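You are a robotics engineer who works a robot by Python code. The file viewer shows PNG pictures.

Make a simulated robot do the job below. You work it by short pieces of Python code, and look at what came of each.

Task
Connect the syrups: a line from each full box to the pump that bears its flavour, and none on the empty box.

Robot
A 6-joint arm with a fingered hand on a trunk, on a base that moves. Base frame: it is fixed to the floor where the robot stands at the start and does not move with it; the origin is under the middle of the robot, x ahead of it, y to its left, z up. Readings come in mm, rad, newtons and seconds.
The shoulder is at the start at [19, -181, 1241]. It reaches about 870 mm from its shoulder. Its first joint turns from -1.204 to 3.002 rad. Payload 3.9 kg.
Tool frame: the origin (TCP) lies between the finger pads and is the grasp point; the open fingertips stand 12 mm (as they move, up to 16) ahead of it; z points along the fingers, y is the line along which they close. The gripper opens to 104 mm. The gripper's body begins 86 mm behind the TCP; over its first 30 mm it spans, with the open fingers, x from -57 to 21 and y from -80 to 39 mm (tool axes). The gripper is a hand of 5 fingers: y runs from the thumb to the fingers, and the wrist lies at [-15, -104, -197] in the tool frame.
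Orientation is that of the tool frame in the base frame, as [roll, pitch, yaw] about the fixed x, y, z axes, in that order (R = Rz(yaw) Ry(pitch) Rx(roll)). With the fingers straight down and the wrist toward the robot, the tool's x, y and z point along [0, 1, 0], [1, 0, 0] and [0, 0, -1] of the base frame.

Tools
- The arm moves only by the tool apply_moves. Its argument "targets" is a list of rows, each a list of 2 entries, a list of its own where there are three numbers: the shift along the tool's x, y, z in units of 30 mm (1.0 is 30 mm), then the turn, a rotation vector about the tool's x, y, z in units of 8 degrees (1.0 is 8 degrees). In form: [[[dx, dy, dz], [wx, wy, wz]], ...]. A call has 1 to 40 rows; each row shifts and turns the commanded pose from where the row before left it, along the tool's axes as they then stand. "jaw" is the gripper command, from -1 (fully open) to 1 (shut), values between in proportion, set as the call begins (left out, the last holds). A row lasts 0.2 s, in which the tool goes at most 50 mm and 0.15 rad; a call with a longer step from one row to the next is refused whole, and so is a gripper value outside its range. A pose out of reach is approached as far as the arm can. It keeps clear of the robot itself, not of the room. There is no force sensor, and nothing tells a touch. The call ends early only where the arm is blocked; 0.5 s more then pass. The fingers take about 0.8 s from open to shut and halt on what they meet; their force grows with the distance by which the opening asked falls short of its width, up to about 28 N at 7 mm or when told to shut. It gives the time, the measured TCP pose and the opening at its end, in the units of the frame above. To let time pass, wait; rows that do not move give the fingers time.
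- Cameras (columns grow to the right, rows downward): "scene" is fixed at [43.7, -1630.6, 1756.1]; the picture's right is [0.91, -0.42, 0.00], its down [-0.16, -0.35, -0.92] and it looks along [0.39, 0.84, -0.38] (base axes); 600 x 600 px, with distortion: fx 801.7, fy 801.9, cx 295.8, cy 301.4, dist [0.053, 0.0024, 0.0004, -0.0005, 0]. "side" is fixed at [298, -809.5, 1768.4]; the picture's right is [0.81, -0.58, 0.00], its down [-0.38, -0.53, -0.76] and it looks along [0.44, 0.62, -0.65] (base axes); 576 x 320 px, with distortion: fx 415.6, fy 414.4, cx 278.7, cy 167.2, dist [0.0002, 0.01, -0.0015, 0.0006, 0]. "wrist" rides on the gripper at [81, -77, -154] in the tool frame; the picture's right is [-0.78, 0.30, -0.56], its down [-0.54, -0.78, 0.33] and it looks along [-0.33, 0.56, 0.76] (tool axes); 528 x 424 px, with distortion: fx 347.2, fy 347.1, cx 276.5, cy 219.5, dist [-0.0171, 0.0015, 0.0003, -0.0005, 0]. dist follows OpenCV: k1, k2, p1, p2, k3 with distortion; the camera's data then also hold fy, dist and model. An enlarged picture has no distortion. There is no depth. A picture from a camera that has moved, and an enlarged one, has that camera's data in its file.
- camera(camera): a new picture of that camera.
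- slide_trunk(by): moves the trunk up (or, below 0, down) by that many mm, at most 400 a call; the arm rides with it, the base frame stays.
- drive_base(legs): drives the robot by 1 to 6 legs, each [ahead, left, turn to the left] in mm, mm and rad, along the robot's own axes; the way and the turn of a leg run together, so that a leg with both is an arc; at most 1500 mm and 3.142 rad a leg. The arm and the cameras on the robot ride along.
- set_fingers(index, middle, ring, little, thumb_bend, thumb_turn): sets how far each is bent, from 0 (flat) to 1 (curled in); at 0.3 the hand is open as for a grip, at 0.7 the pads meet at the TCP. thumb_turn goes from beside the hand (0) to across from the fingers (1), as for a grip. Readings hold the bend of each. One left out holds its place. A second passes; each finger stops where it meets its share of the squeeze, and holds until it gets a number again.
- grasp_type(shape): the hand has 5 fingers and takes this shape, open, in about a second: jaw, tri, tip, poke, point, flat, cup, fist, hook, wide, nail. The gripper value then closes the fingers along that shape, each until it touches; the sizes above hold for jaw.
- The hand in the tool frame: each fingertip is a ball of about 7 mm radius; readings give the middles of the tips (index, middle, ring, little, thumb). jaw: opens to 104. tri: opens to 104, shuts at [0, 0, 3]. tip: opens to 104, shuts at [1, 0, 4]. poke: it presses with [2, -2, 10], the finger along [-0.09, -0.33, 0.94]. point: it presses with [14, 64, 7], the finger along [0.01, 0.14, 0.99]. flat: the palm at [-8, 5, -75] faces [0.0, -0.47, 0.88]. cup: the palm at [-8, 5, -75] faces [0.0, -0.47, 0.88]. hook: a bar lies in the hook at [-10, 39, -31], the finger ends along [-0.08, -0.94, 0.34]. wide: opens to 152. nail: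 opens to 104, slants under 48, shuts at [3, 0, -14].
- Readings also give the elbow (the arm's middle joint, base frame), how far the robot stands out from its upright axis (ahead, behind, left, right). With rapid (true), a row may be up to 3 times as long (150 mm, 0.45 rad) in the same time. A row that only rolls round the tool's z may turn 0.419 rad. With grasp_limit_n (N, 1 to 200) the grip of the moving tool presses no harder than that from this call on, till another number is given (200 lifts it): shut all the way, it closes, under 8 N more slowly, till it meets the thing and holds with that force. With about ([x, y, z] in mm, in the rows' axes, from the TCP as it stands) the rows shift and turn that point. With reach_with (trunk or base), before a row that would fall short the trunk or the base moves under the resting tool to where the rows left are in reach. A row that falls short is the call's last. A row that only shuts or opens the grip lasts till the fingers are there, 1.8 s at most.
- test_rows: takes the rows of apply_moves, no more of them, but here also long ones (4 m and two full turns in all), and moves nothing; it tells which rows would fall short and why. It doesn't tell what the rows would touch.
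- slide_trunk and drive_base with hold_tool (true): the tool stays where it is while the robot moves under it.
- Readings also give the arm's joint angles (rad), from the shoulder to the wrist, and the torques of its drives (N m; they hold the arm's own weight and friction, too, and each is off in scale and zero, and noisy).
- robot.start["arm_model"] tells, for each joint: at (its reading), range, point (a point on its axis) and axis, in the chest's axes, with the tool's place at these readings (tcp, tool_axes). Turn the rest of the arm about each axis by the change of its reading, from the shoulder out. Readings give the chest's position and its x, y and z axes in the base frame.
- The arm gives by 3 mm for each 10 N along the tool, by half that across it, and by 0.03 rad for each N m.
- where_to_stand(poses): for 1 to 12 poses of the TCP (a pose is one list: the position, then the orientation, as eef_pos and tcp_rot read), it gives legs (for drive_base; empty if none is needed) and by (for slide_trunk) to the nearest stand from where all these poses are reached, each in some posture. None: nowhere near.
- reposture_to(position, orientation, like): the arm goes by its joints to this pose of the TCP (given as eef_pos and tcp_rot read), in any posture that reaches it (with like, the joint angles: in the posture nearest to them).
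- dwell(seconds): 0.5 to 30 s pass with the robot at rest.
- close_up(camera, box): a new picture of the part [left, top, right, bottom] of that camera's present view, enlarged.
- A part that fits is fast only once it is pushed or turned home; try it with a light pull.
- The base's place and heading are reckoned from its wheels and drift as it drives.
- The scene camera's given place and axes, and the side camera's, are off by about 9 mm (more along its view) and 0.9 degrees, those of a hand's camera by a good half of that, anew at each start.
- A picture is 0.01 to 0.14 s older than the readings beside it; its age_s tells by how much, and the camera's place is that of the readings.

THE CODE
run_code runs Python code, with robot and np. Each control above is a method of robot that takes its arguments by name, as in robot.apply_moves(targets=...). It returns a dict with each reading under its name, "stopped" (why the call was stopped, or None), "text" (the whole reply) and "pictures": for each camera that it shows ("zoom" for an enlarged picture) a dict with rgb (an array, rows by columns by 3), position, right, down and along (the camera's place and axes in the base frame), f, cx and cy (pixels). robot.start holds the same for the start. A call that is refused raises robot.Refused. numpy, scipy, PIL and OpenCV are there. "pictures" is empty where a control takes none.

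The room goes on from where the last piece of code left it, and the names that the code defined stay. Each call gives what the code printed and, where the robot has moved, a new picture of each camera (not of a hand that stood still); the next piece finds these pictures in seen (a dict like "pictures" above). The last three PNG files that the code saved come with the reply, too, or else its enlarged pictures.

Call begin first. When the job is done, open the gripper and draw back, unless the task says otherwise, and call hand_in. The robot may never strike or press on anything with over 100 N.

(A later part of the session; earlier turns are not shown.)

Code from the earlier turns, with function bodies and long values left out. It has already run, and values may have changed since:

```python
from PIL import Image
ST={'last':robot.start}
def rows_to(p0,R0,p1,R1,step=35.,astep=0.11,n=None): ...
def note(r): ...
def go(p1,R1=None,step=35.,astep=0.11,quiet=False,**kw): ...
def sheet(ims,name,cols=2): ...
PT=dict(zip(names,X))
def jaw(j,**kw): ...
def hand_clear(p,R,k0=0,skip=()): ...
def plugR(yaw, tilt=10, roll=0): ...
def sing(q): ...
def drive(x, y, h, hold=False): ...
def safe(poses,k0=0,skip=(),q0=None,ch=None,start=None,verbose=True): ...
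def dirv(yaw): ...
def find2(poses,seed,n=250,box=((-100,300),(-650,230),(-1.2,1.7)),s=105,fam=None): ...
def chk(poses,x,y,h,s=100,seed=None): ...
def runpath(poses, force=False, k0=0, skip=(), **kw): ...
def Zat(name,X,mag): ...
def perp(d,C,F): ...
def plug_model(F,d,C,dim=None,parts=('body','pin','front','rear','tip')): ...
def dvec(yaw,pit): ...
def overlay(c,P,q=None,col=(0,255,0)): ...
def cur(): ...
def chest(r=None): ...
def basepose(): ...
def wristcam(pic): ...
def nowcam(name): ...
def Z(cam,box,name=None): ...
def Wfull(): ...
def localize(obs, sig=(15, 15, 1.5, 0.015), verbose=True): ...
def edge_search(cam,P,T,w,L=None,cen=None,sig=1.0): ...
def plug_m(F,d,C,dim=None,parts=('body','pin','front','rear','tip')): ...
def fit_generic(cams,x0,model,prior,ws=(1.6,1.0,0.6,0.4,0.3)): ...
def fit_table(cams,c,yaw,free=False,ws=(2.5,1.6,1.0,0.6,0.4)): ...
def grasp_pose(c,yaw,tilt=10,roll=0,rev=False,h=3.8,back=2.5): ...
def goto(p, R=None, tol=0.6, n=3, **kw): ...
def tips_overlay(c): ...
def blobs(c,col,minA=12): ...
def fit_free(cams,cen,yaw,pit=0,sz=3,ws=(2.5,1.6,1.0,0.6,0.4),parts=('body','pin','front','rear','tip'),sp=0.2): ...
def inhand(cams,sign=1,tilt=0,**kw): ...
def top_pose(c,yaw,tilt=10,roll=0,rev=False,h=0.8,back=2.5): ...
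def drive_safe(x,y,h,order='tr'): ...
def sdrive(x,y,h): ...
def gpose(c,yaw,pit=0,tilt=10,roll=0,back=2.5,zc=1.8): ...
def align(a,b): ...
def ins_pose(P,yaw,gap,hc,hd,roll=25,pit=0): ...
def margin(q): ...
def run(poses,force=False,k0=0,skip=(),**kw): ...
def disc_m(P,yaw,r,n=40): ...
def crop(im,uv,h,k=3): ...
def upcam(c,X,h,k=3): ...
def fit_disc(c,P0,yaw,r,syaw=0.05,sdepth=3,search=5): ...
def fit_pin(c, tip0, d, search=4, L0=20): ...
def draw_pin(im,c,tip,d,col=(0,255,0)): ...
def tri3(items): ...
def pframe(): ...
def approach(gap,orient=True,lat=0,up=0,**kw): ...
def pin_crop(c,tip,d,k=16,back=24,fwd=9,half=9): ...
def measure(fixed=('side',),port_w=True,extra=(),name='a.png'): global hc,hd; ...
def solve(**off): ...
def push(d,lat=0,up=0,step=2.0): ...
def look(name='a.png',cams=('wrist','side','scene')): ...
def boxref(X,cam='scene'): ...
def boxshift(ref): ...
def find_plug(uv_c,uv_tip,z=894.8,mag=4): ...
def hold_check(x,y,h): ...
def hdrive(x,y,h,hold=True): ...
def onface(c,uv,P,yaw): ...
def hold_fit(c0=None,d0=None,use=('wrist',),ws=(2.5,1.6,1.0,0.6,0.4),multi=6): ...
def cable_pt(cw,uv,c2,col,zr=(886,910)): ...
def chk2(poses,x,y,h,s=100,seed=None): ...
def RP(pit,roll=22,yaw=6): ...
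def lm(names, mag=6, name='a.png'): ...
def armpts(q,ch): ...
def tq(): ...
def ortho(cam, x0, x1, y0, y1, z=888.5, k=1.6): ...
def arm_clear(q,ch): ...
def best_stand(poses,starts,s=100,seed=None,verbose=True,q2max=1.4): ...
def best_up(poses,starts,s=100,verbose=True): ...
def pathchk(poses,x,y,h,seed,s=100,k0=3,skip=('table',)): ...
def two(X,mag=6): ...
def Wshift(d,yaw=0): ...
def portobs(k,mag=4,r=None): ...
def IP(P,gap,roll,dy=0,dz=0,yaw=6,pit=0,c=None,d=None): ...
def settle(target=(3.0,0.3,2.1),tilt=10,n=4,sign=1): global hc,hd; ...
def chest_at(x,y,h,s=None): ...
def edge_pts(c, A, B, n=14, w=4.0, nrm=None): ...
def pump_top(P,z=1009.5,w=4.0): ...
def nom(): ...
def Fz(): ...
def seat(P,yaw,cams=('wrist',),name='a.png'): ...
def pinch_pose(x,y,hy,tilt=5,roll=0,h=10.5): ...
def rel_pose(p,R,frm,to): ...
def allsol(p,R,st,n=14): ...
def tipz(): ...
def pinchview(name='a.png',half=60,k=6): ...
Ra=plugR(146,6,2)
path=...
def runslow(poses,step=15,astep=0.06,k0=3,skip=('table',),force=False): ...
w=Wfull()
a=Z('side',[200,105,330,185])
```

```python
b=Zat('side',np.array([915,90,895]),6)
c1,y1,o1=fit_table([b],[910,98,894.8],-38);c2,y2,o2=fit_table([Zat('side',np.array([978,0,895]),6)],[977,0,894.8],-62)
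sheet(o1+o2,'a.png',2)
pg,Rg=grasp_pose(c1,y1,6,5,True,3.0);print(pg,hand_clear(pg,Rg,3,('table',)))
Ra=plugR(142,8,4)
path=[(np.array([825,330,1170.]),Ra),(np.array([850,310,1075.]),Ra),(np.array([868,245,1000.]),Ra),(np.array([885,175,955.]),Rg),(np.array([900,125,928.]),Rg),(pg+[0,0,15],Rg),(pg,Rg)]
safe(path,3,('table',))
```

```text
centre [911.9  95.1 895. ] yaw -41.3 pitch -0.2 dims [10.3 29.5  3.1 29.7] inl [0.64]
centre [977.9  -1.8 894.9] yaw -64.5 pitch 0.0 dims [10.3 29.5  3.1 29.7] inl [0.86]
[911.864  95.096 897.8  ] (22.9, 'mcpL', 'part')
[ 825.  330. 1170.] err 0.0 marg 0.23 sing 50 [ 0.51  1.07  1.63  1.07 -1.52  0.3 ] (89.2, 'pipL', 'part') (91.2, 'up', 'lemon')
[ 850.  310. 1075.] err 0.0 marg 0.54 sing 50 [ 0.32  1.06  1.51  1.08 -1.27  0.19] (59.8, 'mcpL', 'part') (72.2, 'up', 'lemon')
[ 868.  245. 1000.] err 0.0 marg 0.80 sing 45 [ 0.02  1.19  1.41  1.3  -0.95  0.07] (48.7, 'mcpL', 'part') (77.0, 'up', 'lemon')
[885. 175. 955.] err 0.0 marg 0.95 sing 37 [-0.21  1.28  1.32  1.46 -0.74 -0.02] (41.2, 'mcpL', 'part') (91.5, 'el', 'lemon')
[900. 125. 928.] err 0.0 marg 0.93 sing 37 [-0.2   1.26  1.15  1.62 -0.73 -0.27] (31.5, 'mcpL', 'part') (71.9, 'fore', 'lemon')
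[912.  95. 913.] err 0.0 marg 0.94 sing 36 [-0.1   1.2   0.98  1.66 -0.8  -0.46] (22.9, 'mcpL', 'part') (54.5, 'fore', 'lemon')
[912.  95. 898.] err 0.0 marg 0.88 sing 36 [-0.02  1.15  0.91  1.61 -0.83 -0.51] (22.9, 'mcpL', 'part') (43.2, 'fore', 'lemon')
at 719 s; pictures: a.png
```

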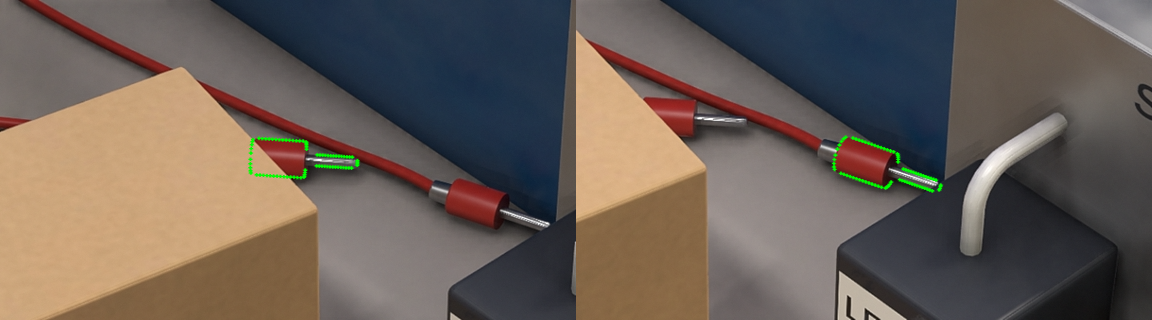

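```python
ok=runslow(path[:5],30,0.1,k0=0,skip=())
cw=Zat('wrist',c1,3.2)
c1w,y1w,o1=fit_table([cw],c1,y1,ws=(5,3.5,2.5,1.6,1.0,0.6,0.4))
sheet(o1+[ortho(Wfull(),850,1020,20,200,890,3)],'a.png',2)
```

```text
at [901.8 123.2 929.2] err [ 1.8 -1.8  1.2] w 36.3 [-0.246, 1.286, 0.0, 1.182, 1.632, -0.7, -0.234] None
centre [913.7  93.1 895. ] yaw -43.2 pitch -0.1 dims [10.3 29.5  3.1 29.7] inl [0.42]
at 723 s; pictures: scene, wrist, side, a.png
```

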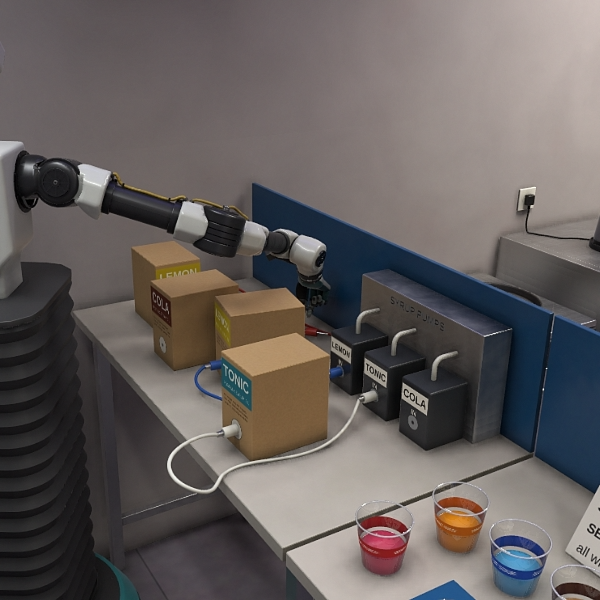

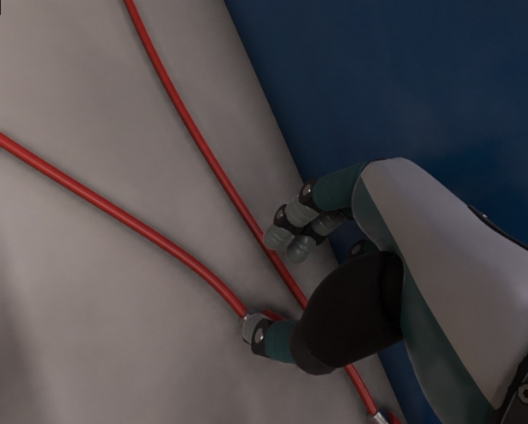

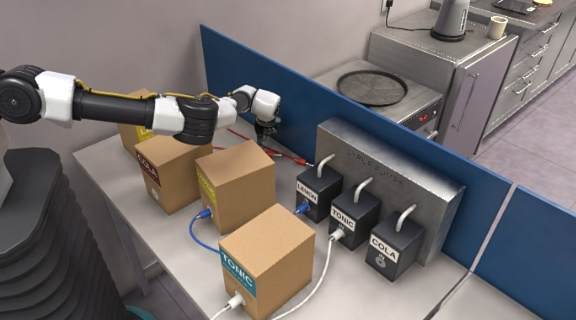

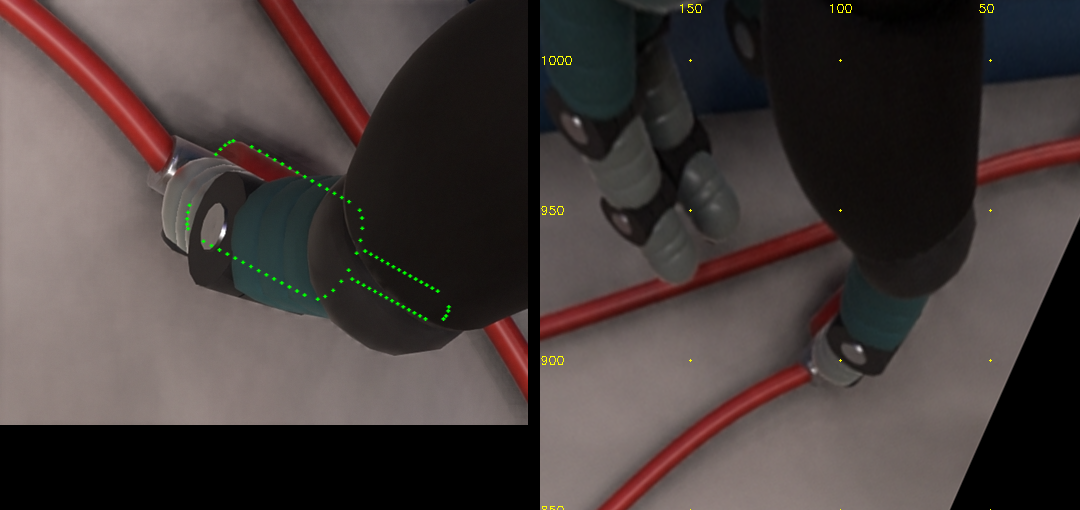

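```python
c1=np.array([913,93.7,894.8]);y1=-42
pg,Rg=grasp_pose(c1,y1,5,4,True,3.0)
jaw(0.33)
ok=runslow([(pg+[-3,8,24],Rg),(pg+[0,0,14],Rg)],8)
p,R=cur();hc,hd,o=hold_fit(R.T@(c1-p),R.T@dirv(y1));print(p+R@hc,np.degrees(np.arctan2(*(R@hd)[[1,0]])),tipz())
sheet(o,'b.png',1);pinchview()
```

```text
jaw 0.33 w 36.3 [0.57, 0.57, 0.95, 0.96, 0.55, 1.0] [[9.3, 23.8, 4.8], [-9.5, 24.7, 3.5], [-24.6, -6.9, -56.0], [-36.9, -7.4, -62.1], [-0.2, -24.8, 3.8]]
at [912.5  92.5 910.4] err [-0.5 -1.2 -1.4] w 36.3 [-0.185, 1.234, 0.0, 1.045, 1.684, -0.728, -0.412] None
  in tool: centre [-2.6  1.2 15. ] tilt -174.5 side -0.8 tip [-46.9   0.6  10.7] inl [0.78]
[913.437  91.651 895.228] -42.421371419785046 [[920.8 116.4  13.2]
 [935.4 104.5  12.7]
 [895.7  73.9  17.1]]
at 726 s; pictures: scene, wrist, side, b.png, a.png
```

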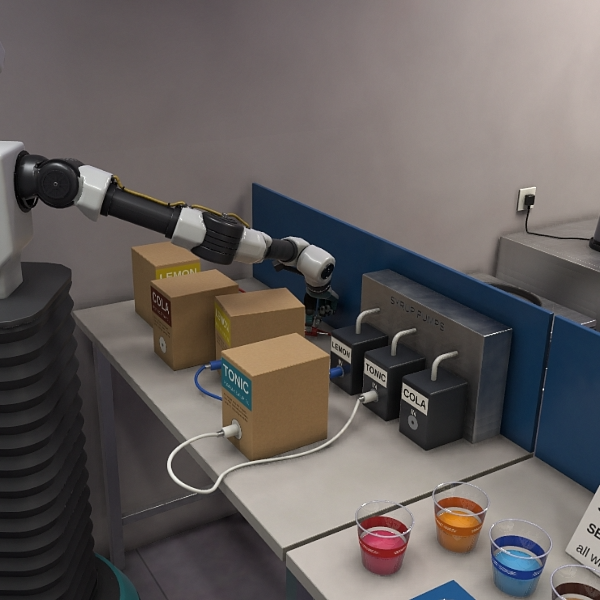

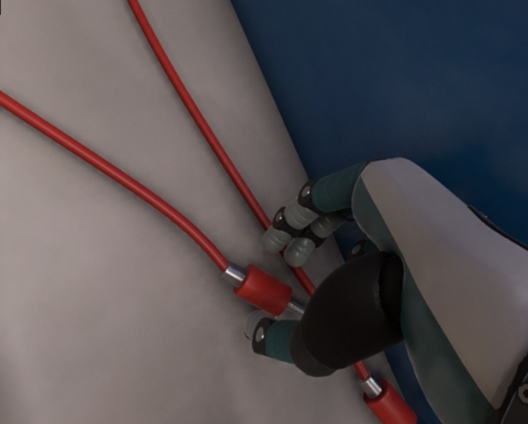

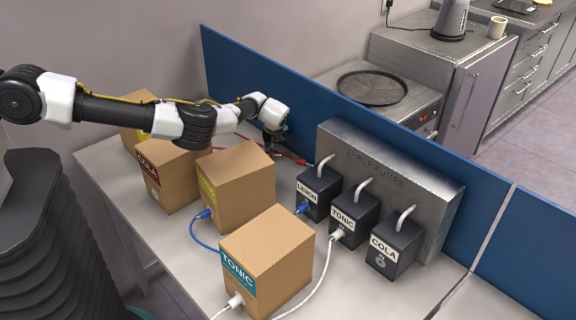

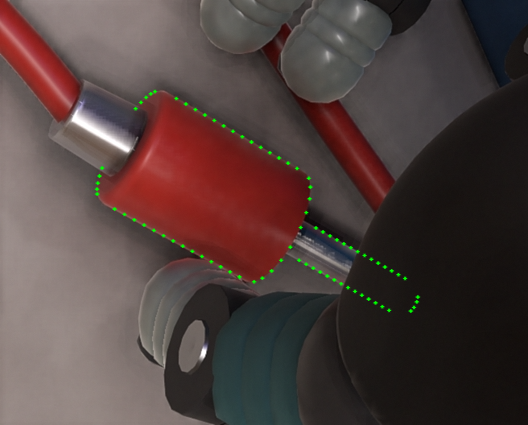

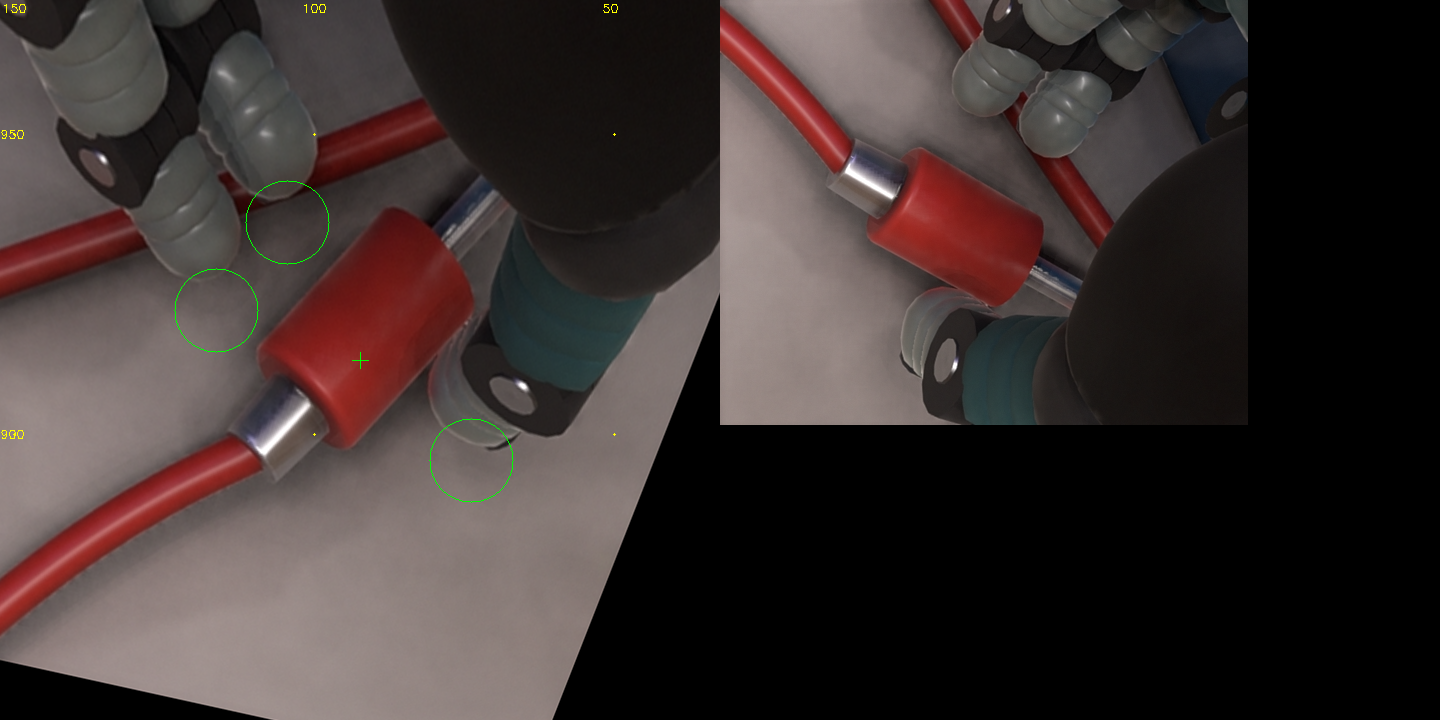

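```python
def lower_to(target,n=6,first=5):
    global hc,hd
    target=np.array(target,float);ft0=np.array(ST['last']['fingertips'])
    for k in range(n):
        p,R=cur();e=hc-target
        if e[2]<0.5 and abs(e[0])<1.3 and abs(e[1])<1.5:break
        v=R@e
        if e[2]>first: v[2]+=first-1.5
        else: v[2]=max(v[2],-1.6)
        go(p+v,R,step=3,quiet=True);p2,R2=cur()
        hc,hd,o=hold_fit(R2.T@(p+R@hc-p2),hd,multi=4);tq();print('   tipz',tipz()[:,2])
        if np.abs(np.array(ST['last']['fingertips'])-ft0)[[0,1,4]].max()>0.8: print('fingertip touched');break
    return o
tau0=np.array(ST['last']['joint torques'])
o=lower_to((-0.5,2.8,1.3))
sheet(o,'b.png',1);pinchview()
```

```text
in tool: centre [-0.2  2.5  5.2] tilt -174.3 side -0.9 tip [-44.5   1.8   0.8] inl [0.72]
   tau-tau0 [-0.12 -0.42 -0.04  0.06 -0.04  0.01 -0.04] [9.3, 23.8, 4.8] [-9.5, 24.7, 3.5] [-0.2, -24.8, 3.8]
   tipz [3.5 3.  7.4]
  in tool: centre [-0.5  3.1  3.3] tilt -174.2 side -1.0 tip [-44.8   2.3  -1.2] inl [0.7]
   tau-tau0 [ 0.97 -0.52  0.   -0.18 -0.11 -0.16 -0.08] [9.3, 23.8, 4.8] [-9.5, 24.7, 3.5] [-0.2, -24.8, 3.8]
   tipz [2.7 2.2 6.6]
  in tool: centre [-1.1  2.6  1.8] tilt -174.1 side -1.1 tip [-45.3   1.7  -2.8] inl [0.68]
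   tau-tau0 [ 0.22 -0.73 -0.06  0.22 -0.07 -0.06  0.  ] [9.3, 23.8, 4.8] [-8.9, 23.9, 4.3] [-0.2, -24.8, 3.8]
   tipz [ 1.  -0.1  4.8]
fingertip touched
at 728 s; pictures: scene, wrist, side, b.png, a.png
```

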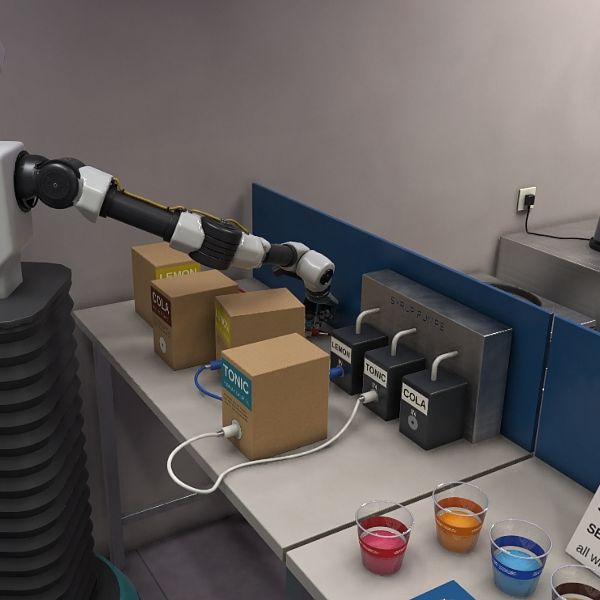

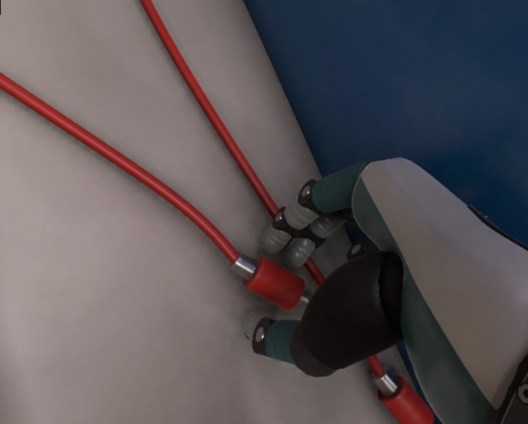

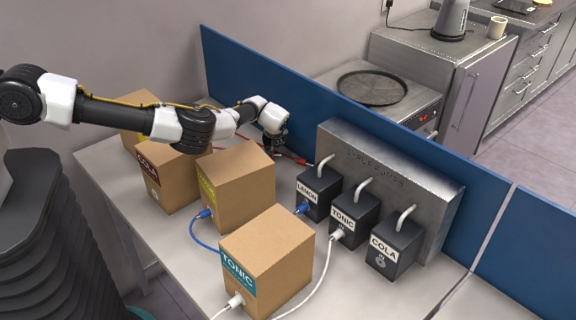

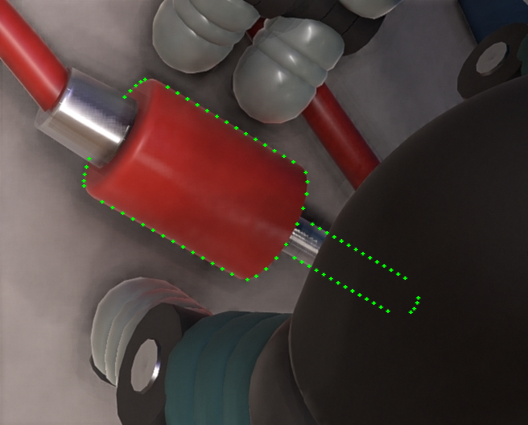

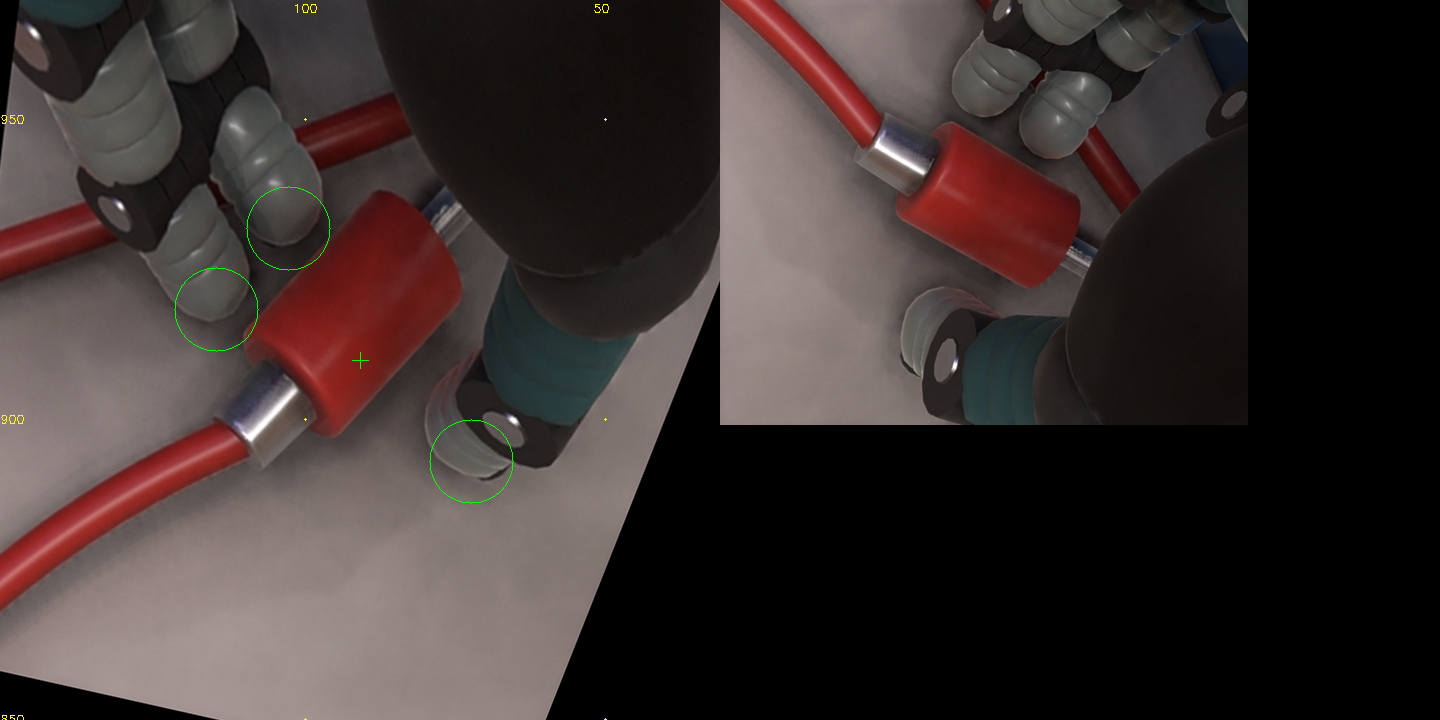

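```python
p,R=cur();go(p+[0,0,-0.9]+R@[0,1.0,0],R,step=1.5,quiet=True)
hc,hd,o=hold_fit(hc,hd,multi=4);tq();print(tipz()[:,2])
jaw(1.0,grasp_limit_n=18)
hc,hd,o1=hold_fit(hc,hd,multi=4)
p,R=cur();go(p+[-1,0,10],R,step=2.5,quiet=True);tq();print(ST['last']['grip_width'])
hc,hd,o2=hold_fit(hc,hd,multi=4)
sheet(o+o1+o2,'a.png',3)
```

```text
in tool: centre [-1.1  2.1  1.8] tilt -174.1 side -1.1 tip [-45.3   1.2  -2.7] inl [0.68]
   tau-tau0 [ 0.31 -0.97  0.06  0.16  0.01 -0.14 -0.06] [9.3, 23.8, 4.8] [-8.9, 23.9, 4.3] [-0.2, -24.8, 3.8]
[ 0.9 -0.2  4.7]
jaw 1.0 w 14.7 [0.66, 0.66, 0.97, 0.97, 0.62, 1.0] [[8.8, 11.6, 3.5], [-9.6, 13.0, 4.8], [-24.8, -8.0, -58.6], [-36.6, -8.6, -63.6], [0.2, -18.0, 3.3]]
  in tool: centre [-6.2  4.5  8.3] tilt 167.0 side 4.4 tip [-49.4   7.9  18.2] inl [0.47]
   tau-tau0 [ 0.13  0.25 -0.02  0.02  0.06  0.    0.02] [8.2, 11.7, 4.4] [-9.4, 11.4, 3.5] [0.2, -18.0, 3.3]
12.8
  in tool: centre [-10.3   8.3  19.6] tilt 176.4 side 3.7 tip [-54.6  11.1  22.4] inl [0.41]
at 732 s; pictures: scene, wrist, side, a.png
```

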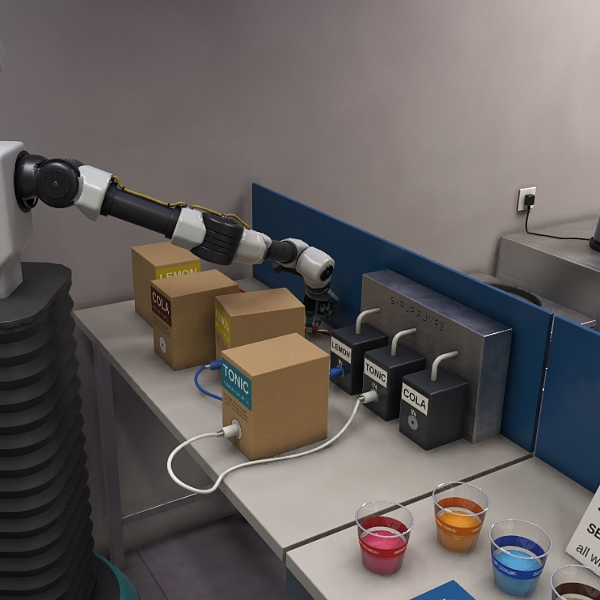

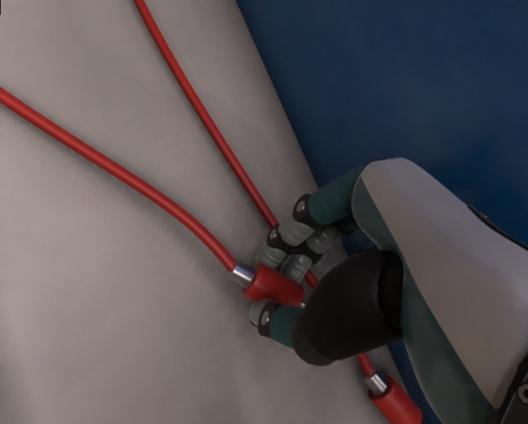

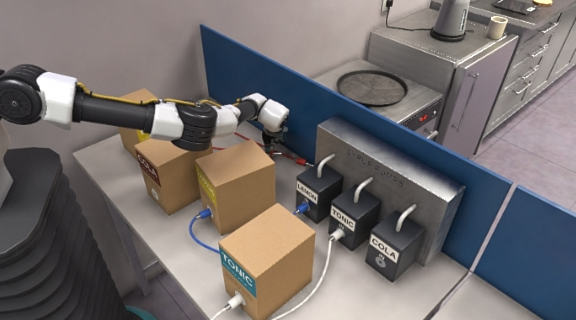

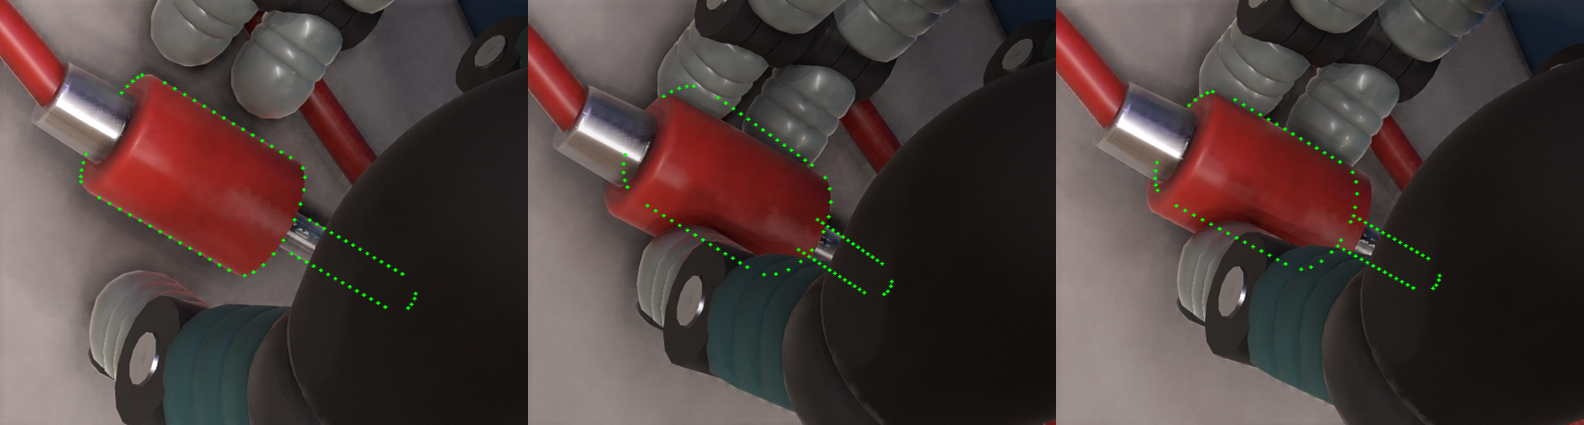

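```python
Ra=plugR(135,5,4)
path=[(np.array([900,125,928.]),Ra),(np.array([885,178,958.]),Ra),(np.array([868,245,1000.]),Ra)]
img0=Zat('wrist',cur()[0],3.6)['rgb']
ok=runslow(path,10)
sheet([img0,Zat('wrist',cur()[0],3.6)['rgb']],'a.png',2);tq()
```

```text
at [869.8 243.7 997.7] err [ 1.8 -1.3 -2.3] w 12.3 [-0.061, 1.211, 0.0, 1.513, 1.119, -0.911, 0.326] None
   tau-tau0 [ 3.72 -2.89  0.04  1.25 -0.35  0.04 -0.02] [8.2, 11.7, 4.4] [-9.0, 12.2, 4.0] [-0.9, -18.2, 3.5]
at 737 s; pictures: scene, wrist, side, a.png
```

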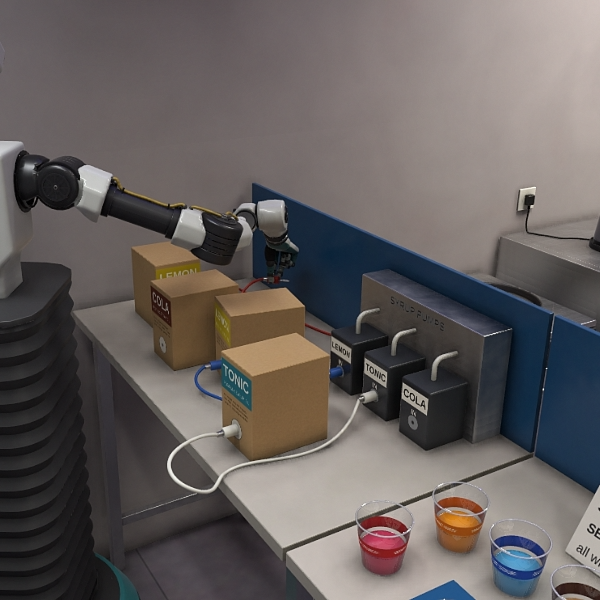

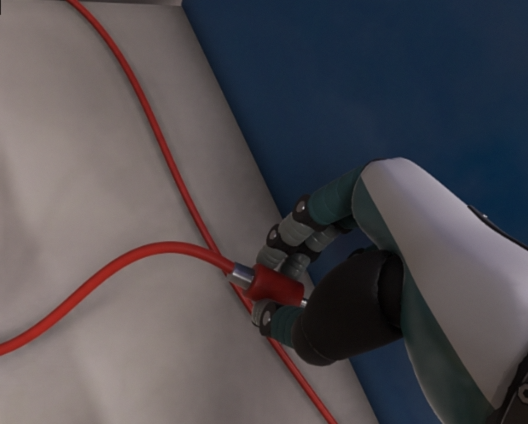

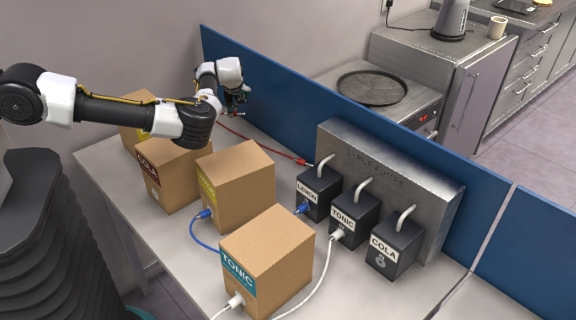

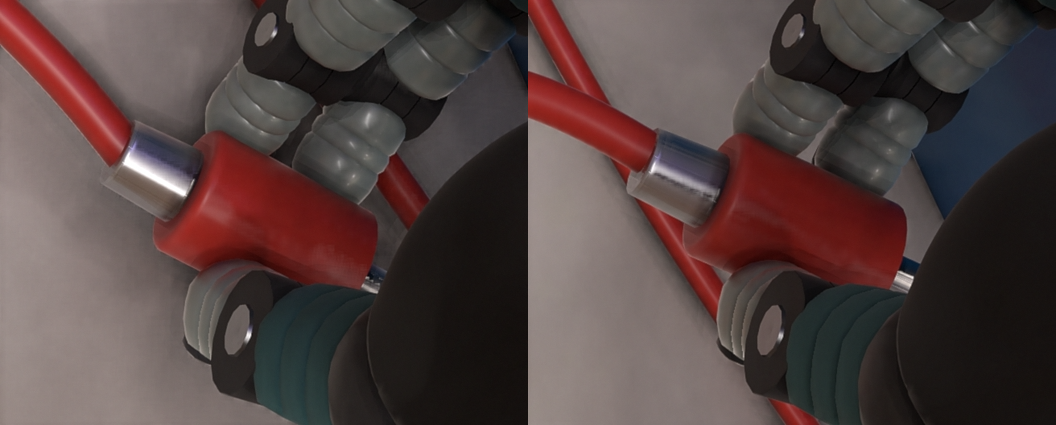

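```python
Ra=plugR(130,5,4)
ok=runslow([(np.array([855,295,1060.]),Ra),(np.array([845,310,1135.]),Ra)],14)
sheet([img0,Zat('wrist',cur()[0],3.6)['rgb']],'a.png',2);tq()
b=basepose();print(b);drive_safe(b[0]+5,b[1]-400,b[2]);drive_safe(b[0]+10,b[1]-810,b[2])
```

```text
at [ 842.3  311.1 1137.3] err [-2.7  1.1  2.3] w 12.2 [0.365, 1.094, 0.0, 1.679, 0.916, -1.435, 0.506] None
   tau-tau0 [ 6.18 -5.74 -0.13  2.17 -0.46 -0.01 -0.05] [8.2, 11.7, 4.4] [-9.0, 12.1, 3.8] [0.3, -18.2, 3.1]
[139.994 131.547   1.102]
drive check [(51.2, 'pipR', 'panel'), (85.8, 'up', 'lemon')] 97
drive check [(46.5, 'pipM', 'panel'), (85.8, 'up', 'lemon')] 71
at 740 s; pictures: scene, wrist, side, a.png
```

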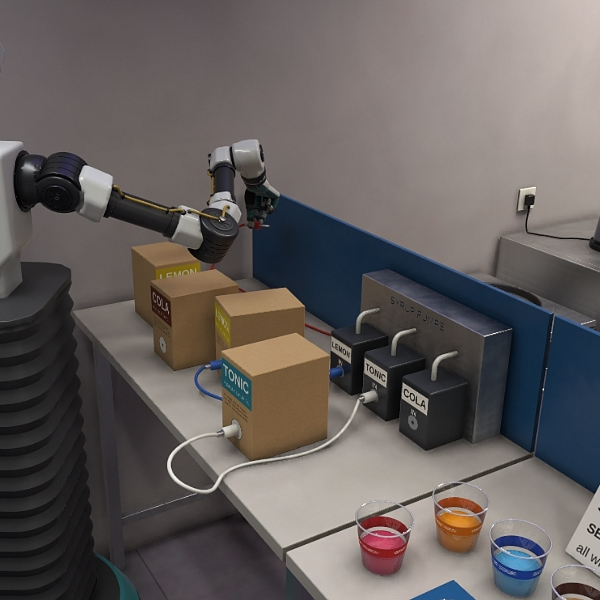

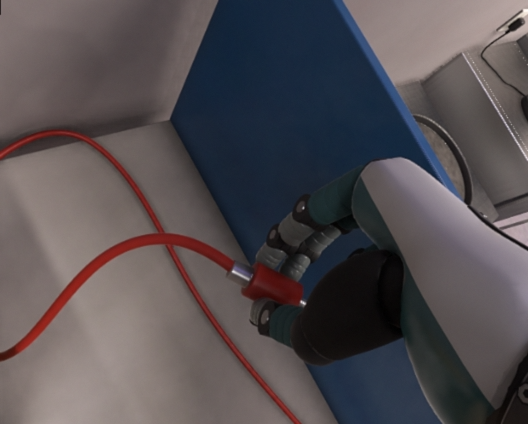

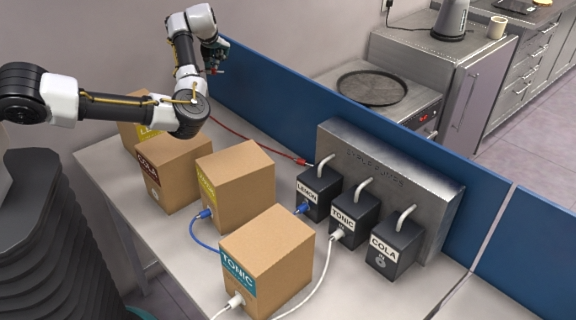

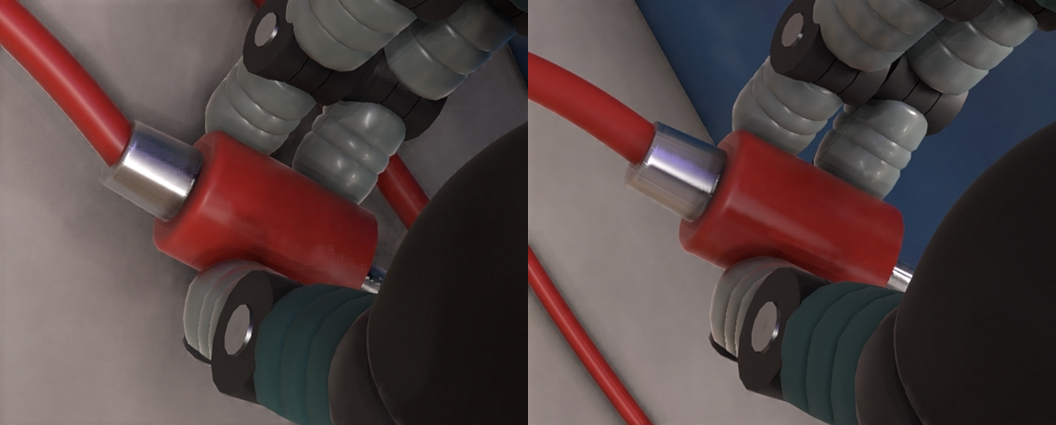

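```python
b=basepose()
for dy in (-150,-300):
    drive(b[0]+5,b[1]+dy,b[2]);print(ST['last']['grip_width'],cur()[0])
sheet([img0,Zat('wrist',cur()[0],3.6)['rgb']],'a.png',2)
```

```text
t 742.1 pos [ 847.9  137.1 1135.8] rot [-3.079 -0.087  2.218] w 12.2 stop None
  base [149.315 -13.801   1.11 ]
12.2 [ 847.472  163.9   1137.349]
t 744.5 pos [ 836.4  -13.  1136.2] rot [-3.078 -0.084  2.217] w 11.5 stop None
  base [ 140.839 -162.139    1.105]
11.5 [ 841.779   13.467 1137.749]
at 744 s; pictures: scene, wrist, side, a.png
```

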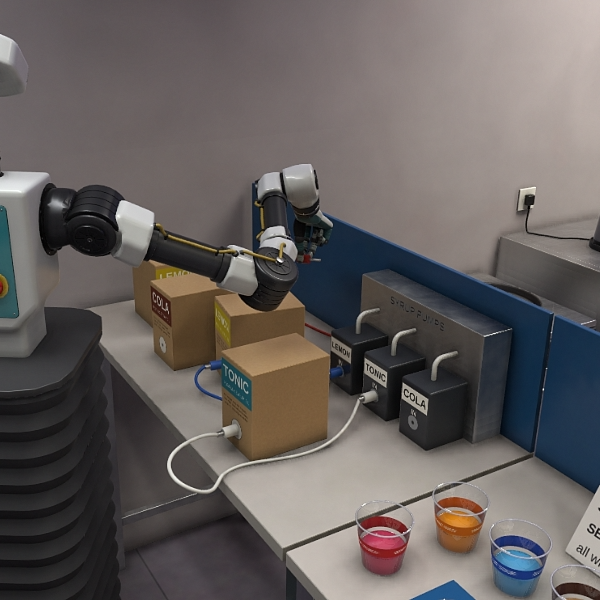

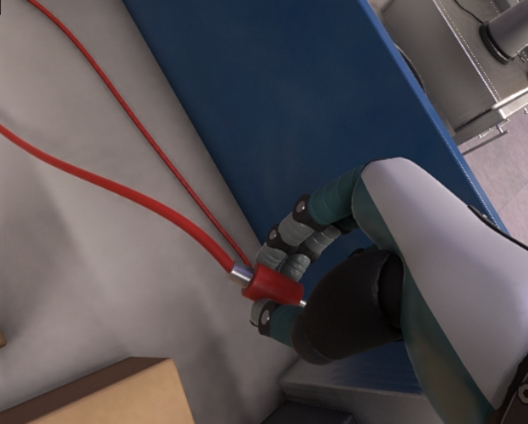

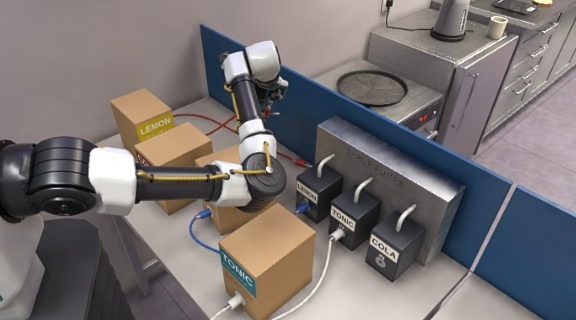

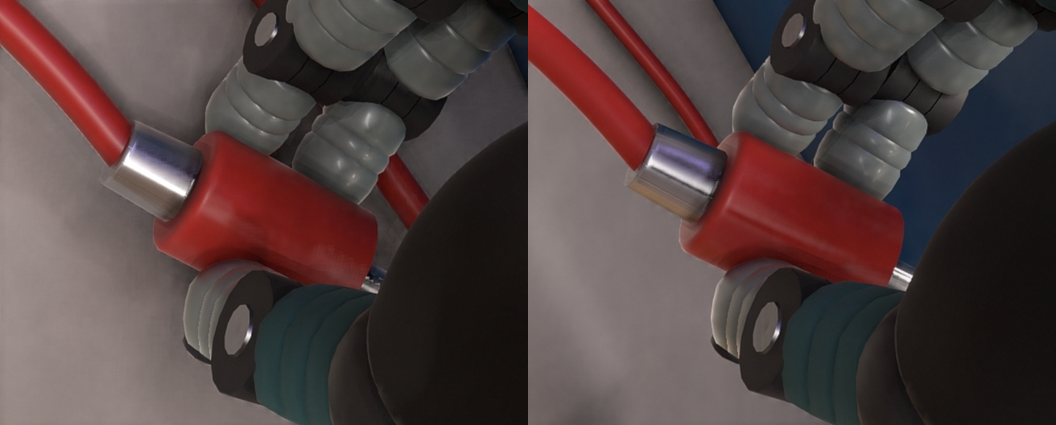

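```python
p,R=cur()
ok=runslow([(p+[12,0,-5],plugR(112,5,4))],10)
b=basepose()
if ok and drive_safe(b[0]+8,b[1]-220,b[2]):
    drive(b[0]+8,b[1]-220,b[2]);print(ST['last']['grip_width'],cur()[0])
sheet([img0,Zat('wrist',cur()[0],3.6)['rgb']],'a.png',2)
```

```text
at [ 854.    14.1 1131.9] err [ 0.2  0.7 -0.8] w 11.5 [0.435, 0.965, 0.0, 1.651, 0.649, -1.571, 0.738] None
drive check [(30.4, 'pipM', 'panel'), (57.4, 'up', 'tonic')] 127
t 749.0 pos [ 847.3 -226.5 1130.6] rot [-3.071 -0.091  1.917] w 11.5 stop None
  base [ 150.124 -379.043    1.105]
11.5 [ 860.917 -199.452 1132.149]
at 749 s; pictures: scene, wrist, side, a.png
```

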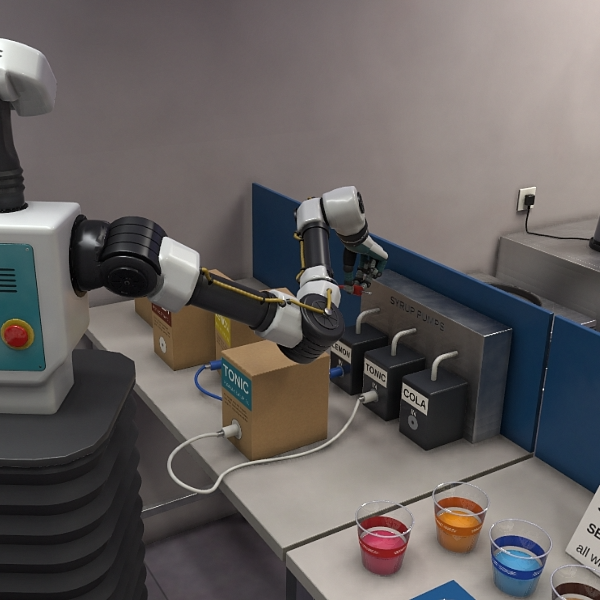

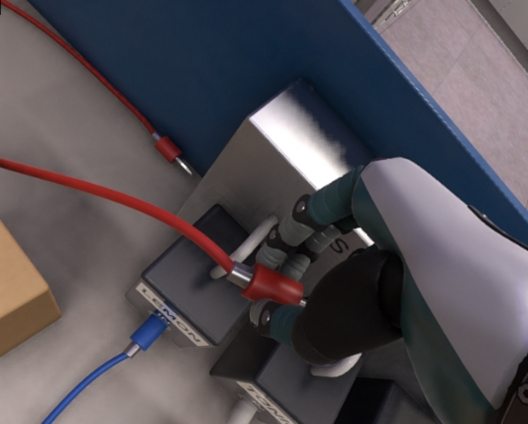

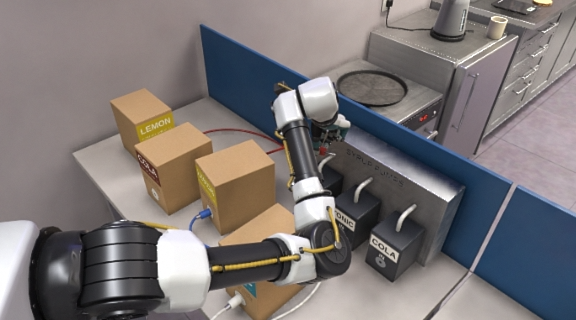

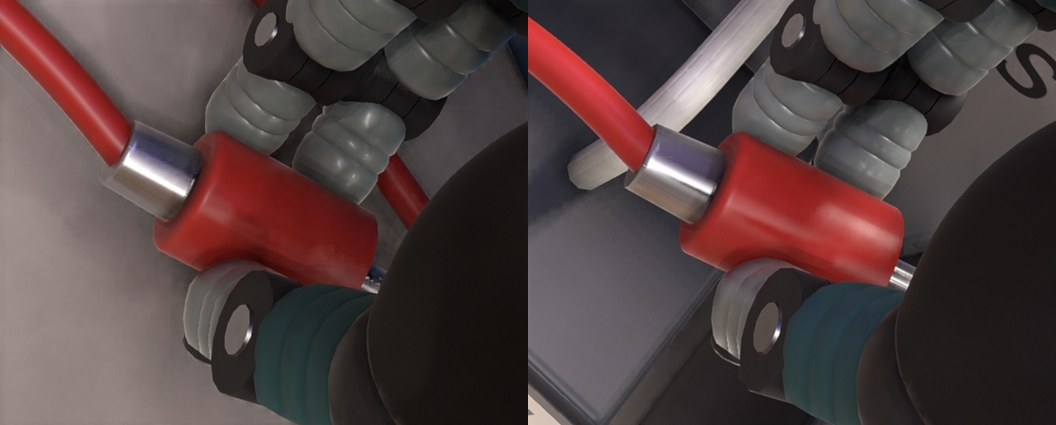

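```python
p,R=cur()
ok=runslow([(p+[-25,0,0],plugR(112,5,4))],10)
b=basepose()
if ok and drive_safe(b[0]-5,b[1]-290,b[2]):
    drive(b[0]-5,b[1]-290,b[2]);print(ST['last']['grip_width'],cur()[0])
L=lm(['pC','pT','TtBR','TbBR','pL'],4)
```

```text
at [ 835.3 -198.9 1132.1] err [-0.6  0.5  0. ] w 12.1 [0.346, 1.011, 0.0, 1.775, 0.681, -1.581, 0.853] None
drive check [(56.6, 'pipM', 'panel'), (103.9, 'up', 'tonic')] 74
t 753.1 pos [ 807.4 -510.2 1129.3] rot [-3.073 -0.09   1.905] w 11.5 stop None
  base [ 147.7   -660.646    1.103]
t 753.9 pos [ 803.3 -520.5 1131.3] rot [-3.074 -0.089  1.905] w 11.5 stop None
  base [ 143.97  -670.298    1.105]
11.5 [ 828.307 -494.932 1132.849]
pC [264.7 212.2] px/mm 3.4
pT [265.4 213.5] px/mm 3.3
TtBR not in view [-60.242 262.542]
TbBR not in view [  2.198 305.278]
pL not in view [ 1.869 85.751]
at 754 s; pictures: scene, wrist, side, a.png
```

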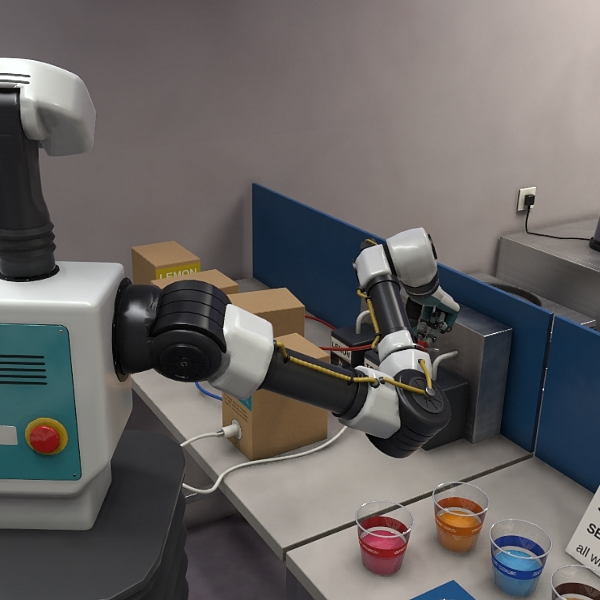

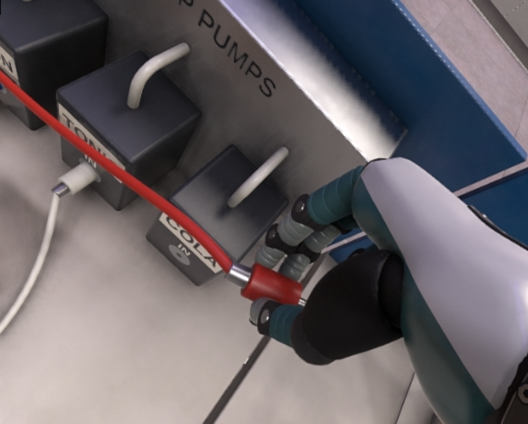

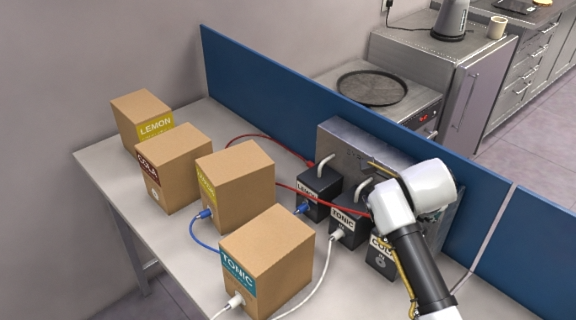

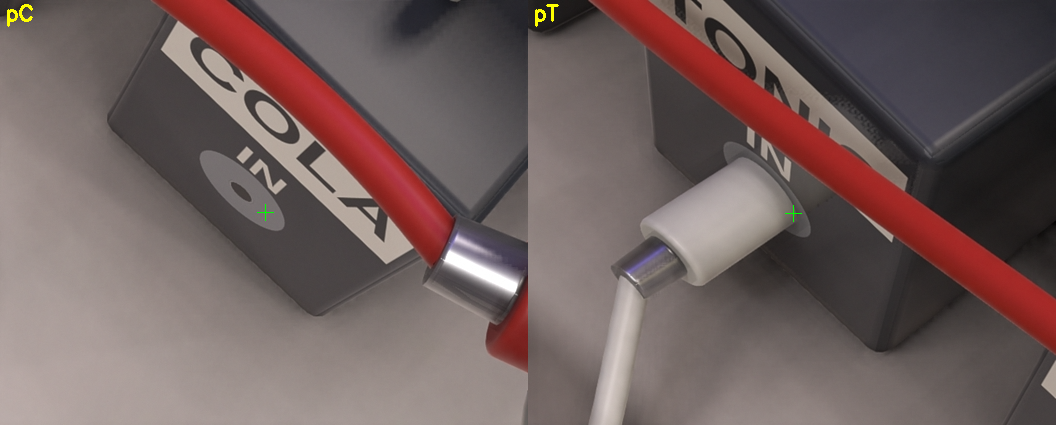

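```python
localize([(L['pC'][0],np.array([242,190.]),PT['pC']),(L['pT'][0],np.array([239,189.]),PT['pT'])],sig=(30,30,1,0.01))
print(cur()[0],basepose())
path=[(np.array([800,-520,1100.]),plugR(130,5,4)),(np.array([785,-545,1020.]),plugR(160,5,4)),(np.array([785,-560,945.]),plugR(190,5,4)),(np.array([785,-562,900.]),plugR(197,5,4))]
safe(path,3,('table',))
```

```text
loc shift [ 0.8 -8.9 -0.1] yaw -0.07 res mm [-0.2 -0.1  0.2  0.1]
[ 829.138 -503.869 1132.763] [ 144.589 -678.404    1.103]
[ 800. -520. 1100.] err 37.0 marg 0.52 sing 3 [-0.17  1.49  1.89  1.09 -0.97  0.89] (82.8, 'pipM', 'pCpipe') (167.7, 'up', 'cups')
[ 785. -545. 1020.] err 43.2 marg 0.63 sing 0 [-0.39  1.56  1.75  1.52 -0.61  0.09] (54.6, 'pipR', 'pC') (177.9, 'up', 'cups')
[ 785. -560.  945.] err 0.0 marg 0.76 sing 10 [ 0.1   1.04  1.38  1.52 -1.25 -0.86] (43.4, 'mcpL', 'pC') (139.9, 'el', 'cups')
[ 785. -562.  900.] err 0.0 marg 0.65 sing 61 [ 0.23  0.91  1.18  1.42 -1.35 -1.1 ] (43.5, 'mcpL', 'pC') (103.6, 'el', 'cups')
at 754 s; pictures: none, as the robot has not moved
```

```python
for st in [(145,-675,0.95),(145,-675,0.85),(130,-660,0.9)]:
    hold_check(*st)
    pathchk([cur()]+path,*st,seed=ST['last']['joint angles'])
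```

```text
hold check err 0.0 marg 0.29 sing 48 base 80 (107.3, 'up', 'cups') [ 0.65  0.58  1.6   0.34 -1.72  0.52]
stand 145 -675 0.95 base 80 first 0.0 [ 0.66  0.57  1.6   0.34 -1.72  0.52] (106.6, 'up', 'cups') 95
[ 800. -520. 1100.] err 0.0 marg 0.31 sing 81 [ 0.47  0.73  1.74  0.66 -1.59  0.37] (82.8, 'pipM', 'pCpipe') (100.0, 'up', 'cups')
[ 785. -545. 1020.] err 0.0 marg 0.46 sing 78 [ 0.3   0.85  1.63  1.06 -1.36 -0.18] (54.6, 'pipR', 'pC') (101.8, 'up', 'cups')
[ 785. -560.  945.] err 0.0 marg 0.50 sing 74 [ 0.45  0.73  1.25  1.18 -1.51 -0.95] (43.4, 'mcpL', 'pC') (98.2, 'up', 'cups')
[ 785. -562.  900.] err 0.0 marg 0.48 sing 59 [ 0.53  0.65  1.02  1.12 -1.52 -1.21] (43.5, 'mcpL', 'pC') (85.8, 'el', 'cups')
hold check err 0.0 marg 0.29 sing 48 base 80 (107.5, 'up', 'cups') [ 0.77  0.39  1.49  0.19 -1.7   0.39]
stand 145 -675 0.85 base 80 first 0.0 [ 0.78  0.38  1.48  0.19 -1.7   0.39] (113.9, 'up', 'cups') 113
[ 800. -520. 1100.] err 0.0 marg 0.31 sing 104 [ 0.62  0.5   1.63  0.48 -1.67  0.21] (82.8, 'pipM', 'pCpipe') (93.4, 'up', 'cups')
[ 785. -545. 1020.] err 0.0 marg 0.37 sing 97 [ 0.49  0.62  1.54  0.88 -1.51 -0.31] (54.6, 'pipR', 'pC') (88.7, 'up', 'cups')
[ 785. -560.  945.] err 0.0 marg 0.42 sing 71 [ 0.62  0.56  1.12  1.01 -1.59 -1.03] (43.4, 'mcpL', 'pC') (89.2, 'up', 'cups')
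[ 785. -562.  900.] err 0.0 marg 0.42 sing 48 [ 0.71  0.5   0.85  0.95 -1.56 -1.3 ] (43.5, 'mcpL', 'pC') (91.4, 'el', 'cups')
hold check err 0.0 marg 0.32 sing 48 base 81 (113.4, 'up', 'cups') [ 0.72  0.53  1.52  0.31 -1.69  0.44]
stand 130 -660 0.9 base 93 first 0.0 [ 0.73  0.52  1.51  0.31 -1.69  0.44] (116.0, 'up', 'cups') 101
[ 800. -520. 1100.] err 0.0 marg 0.33 sing 90 [ 0.55  0.66  1.65  0.62 -1.61  0.27] (82.8, 'pipM', 'pCpipe') (103.7, 'up', 'cups')
[ 785. -545. 1020.] err 0.0 marg 0.44 sing 85 [ 0.41  0.77  1.54  1.01 -1.43 -0.28] (54.6, 'pipR', 'pC') (103.6, 'up', 'cups')
[ 785. -560.  945.] err 0.0 marg 0.45 sing 66 [ 0.57  0.66  1.1   1.11 -1.56 -1.05] (43.4, 'mcpL', 'pC') (104.1, 'up', 'cups')
[ 785. -562.  900.] err 0.0 marg 0.45 sing 43 [ 0.68  0.59  0.82  1.03 -1.54 -1.33] (43.5, 'mcpL', 'pC') (96.9, 'el', 'cups')
at 754 s; pictures: none, as the robot has not moved
```

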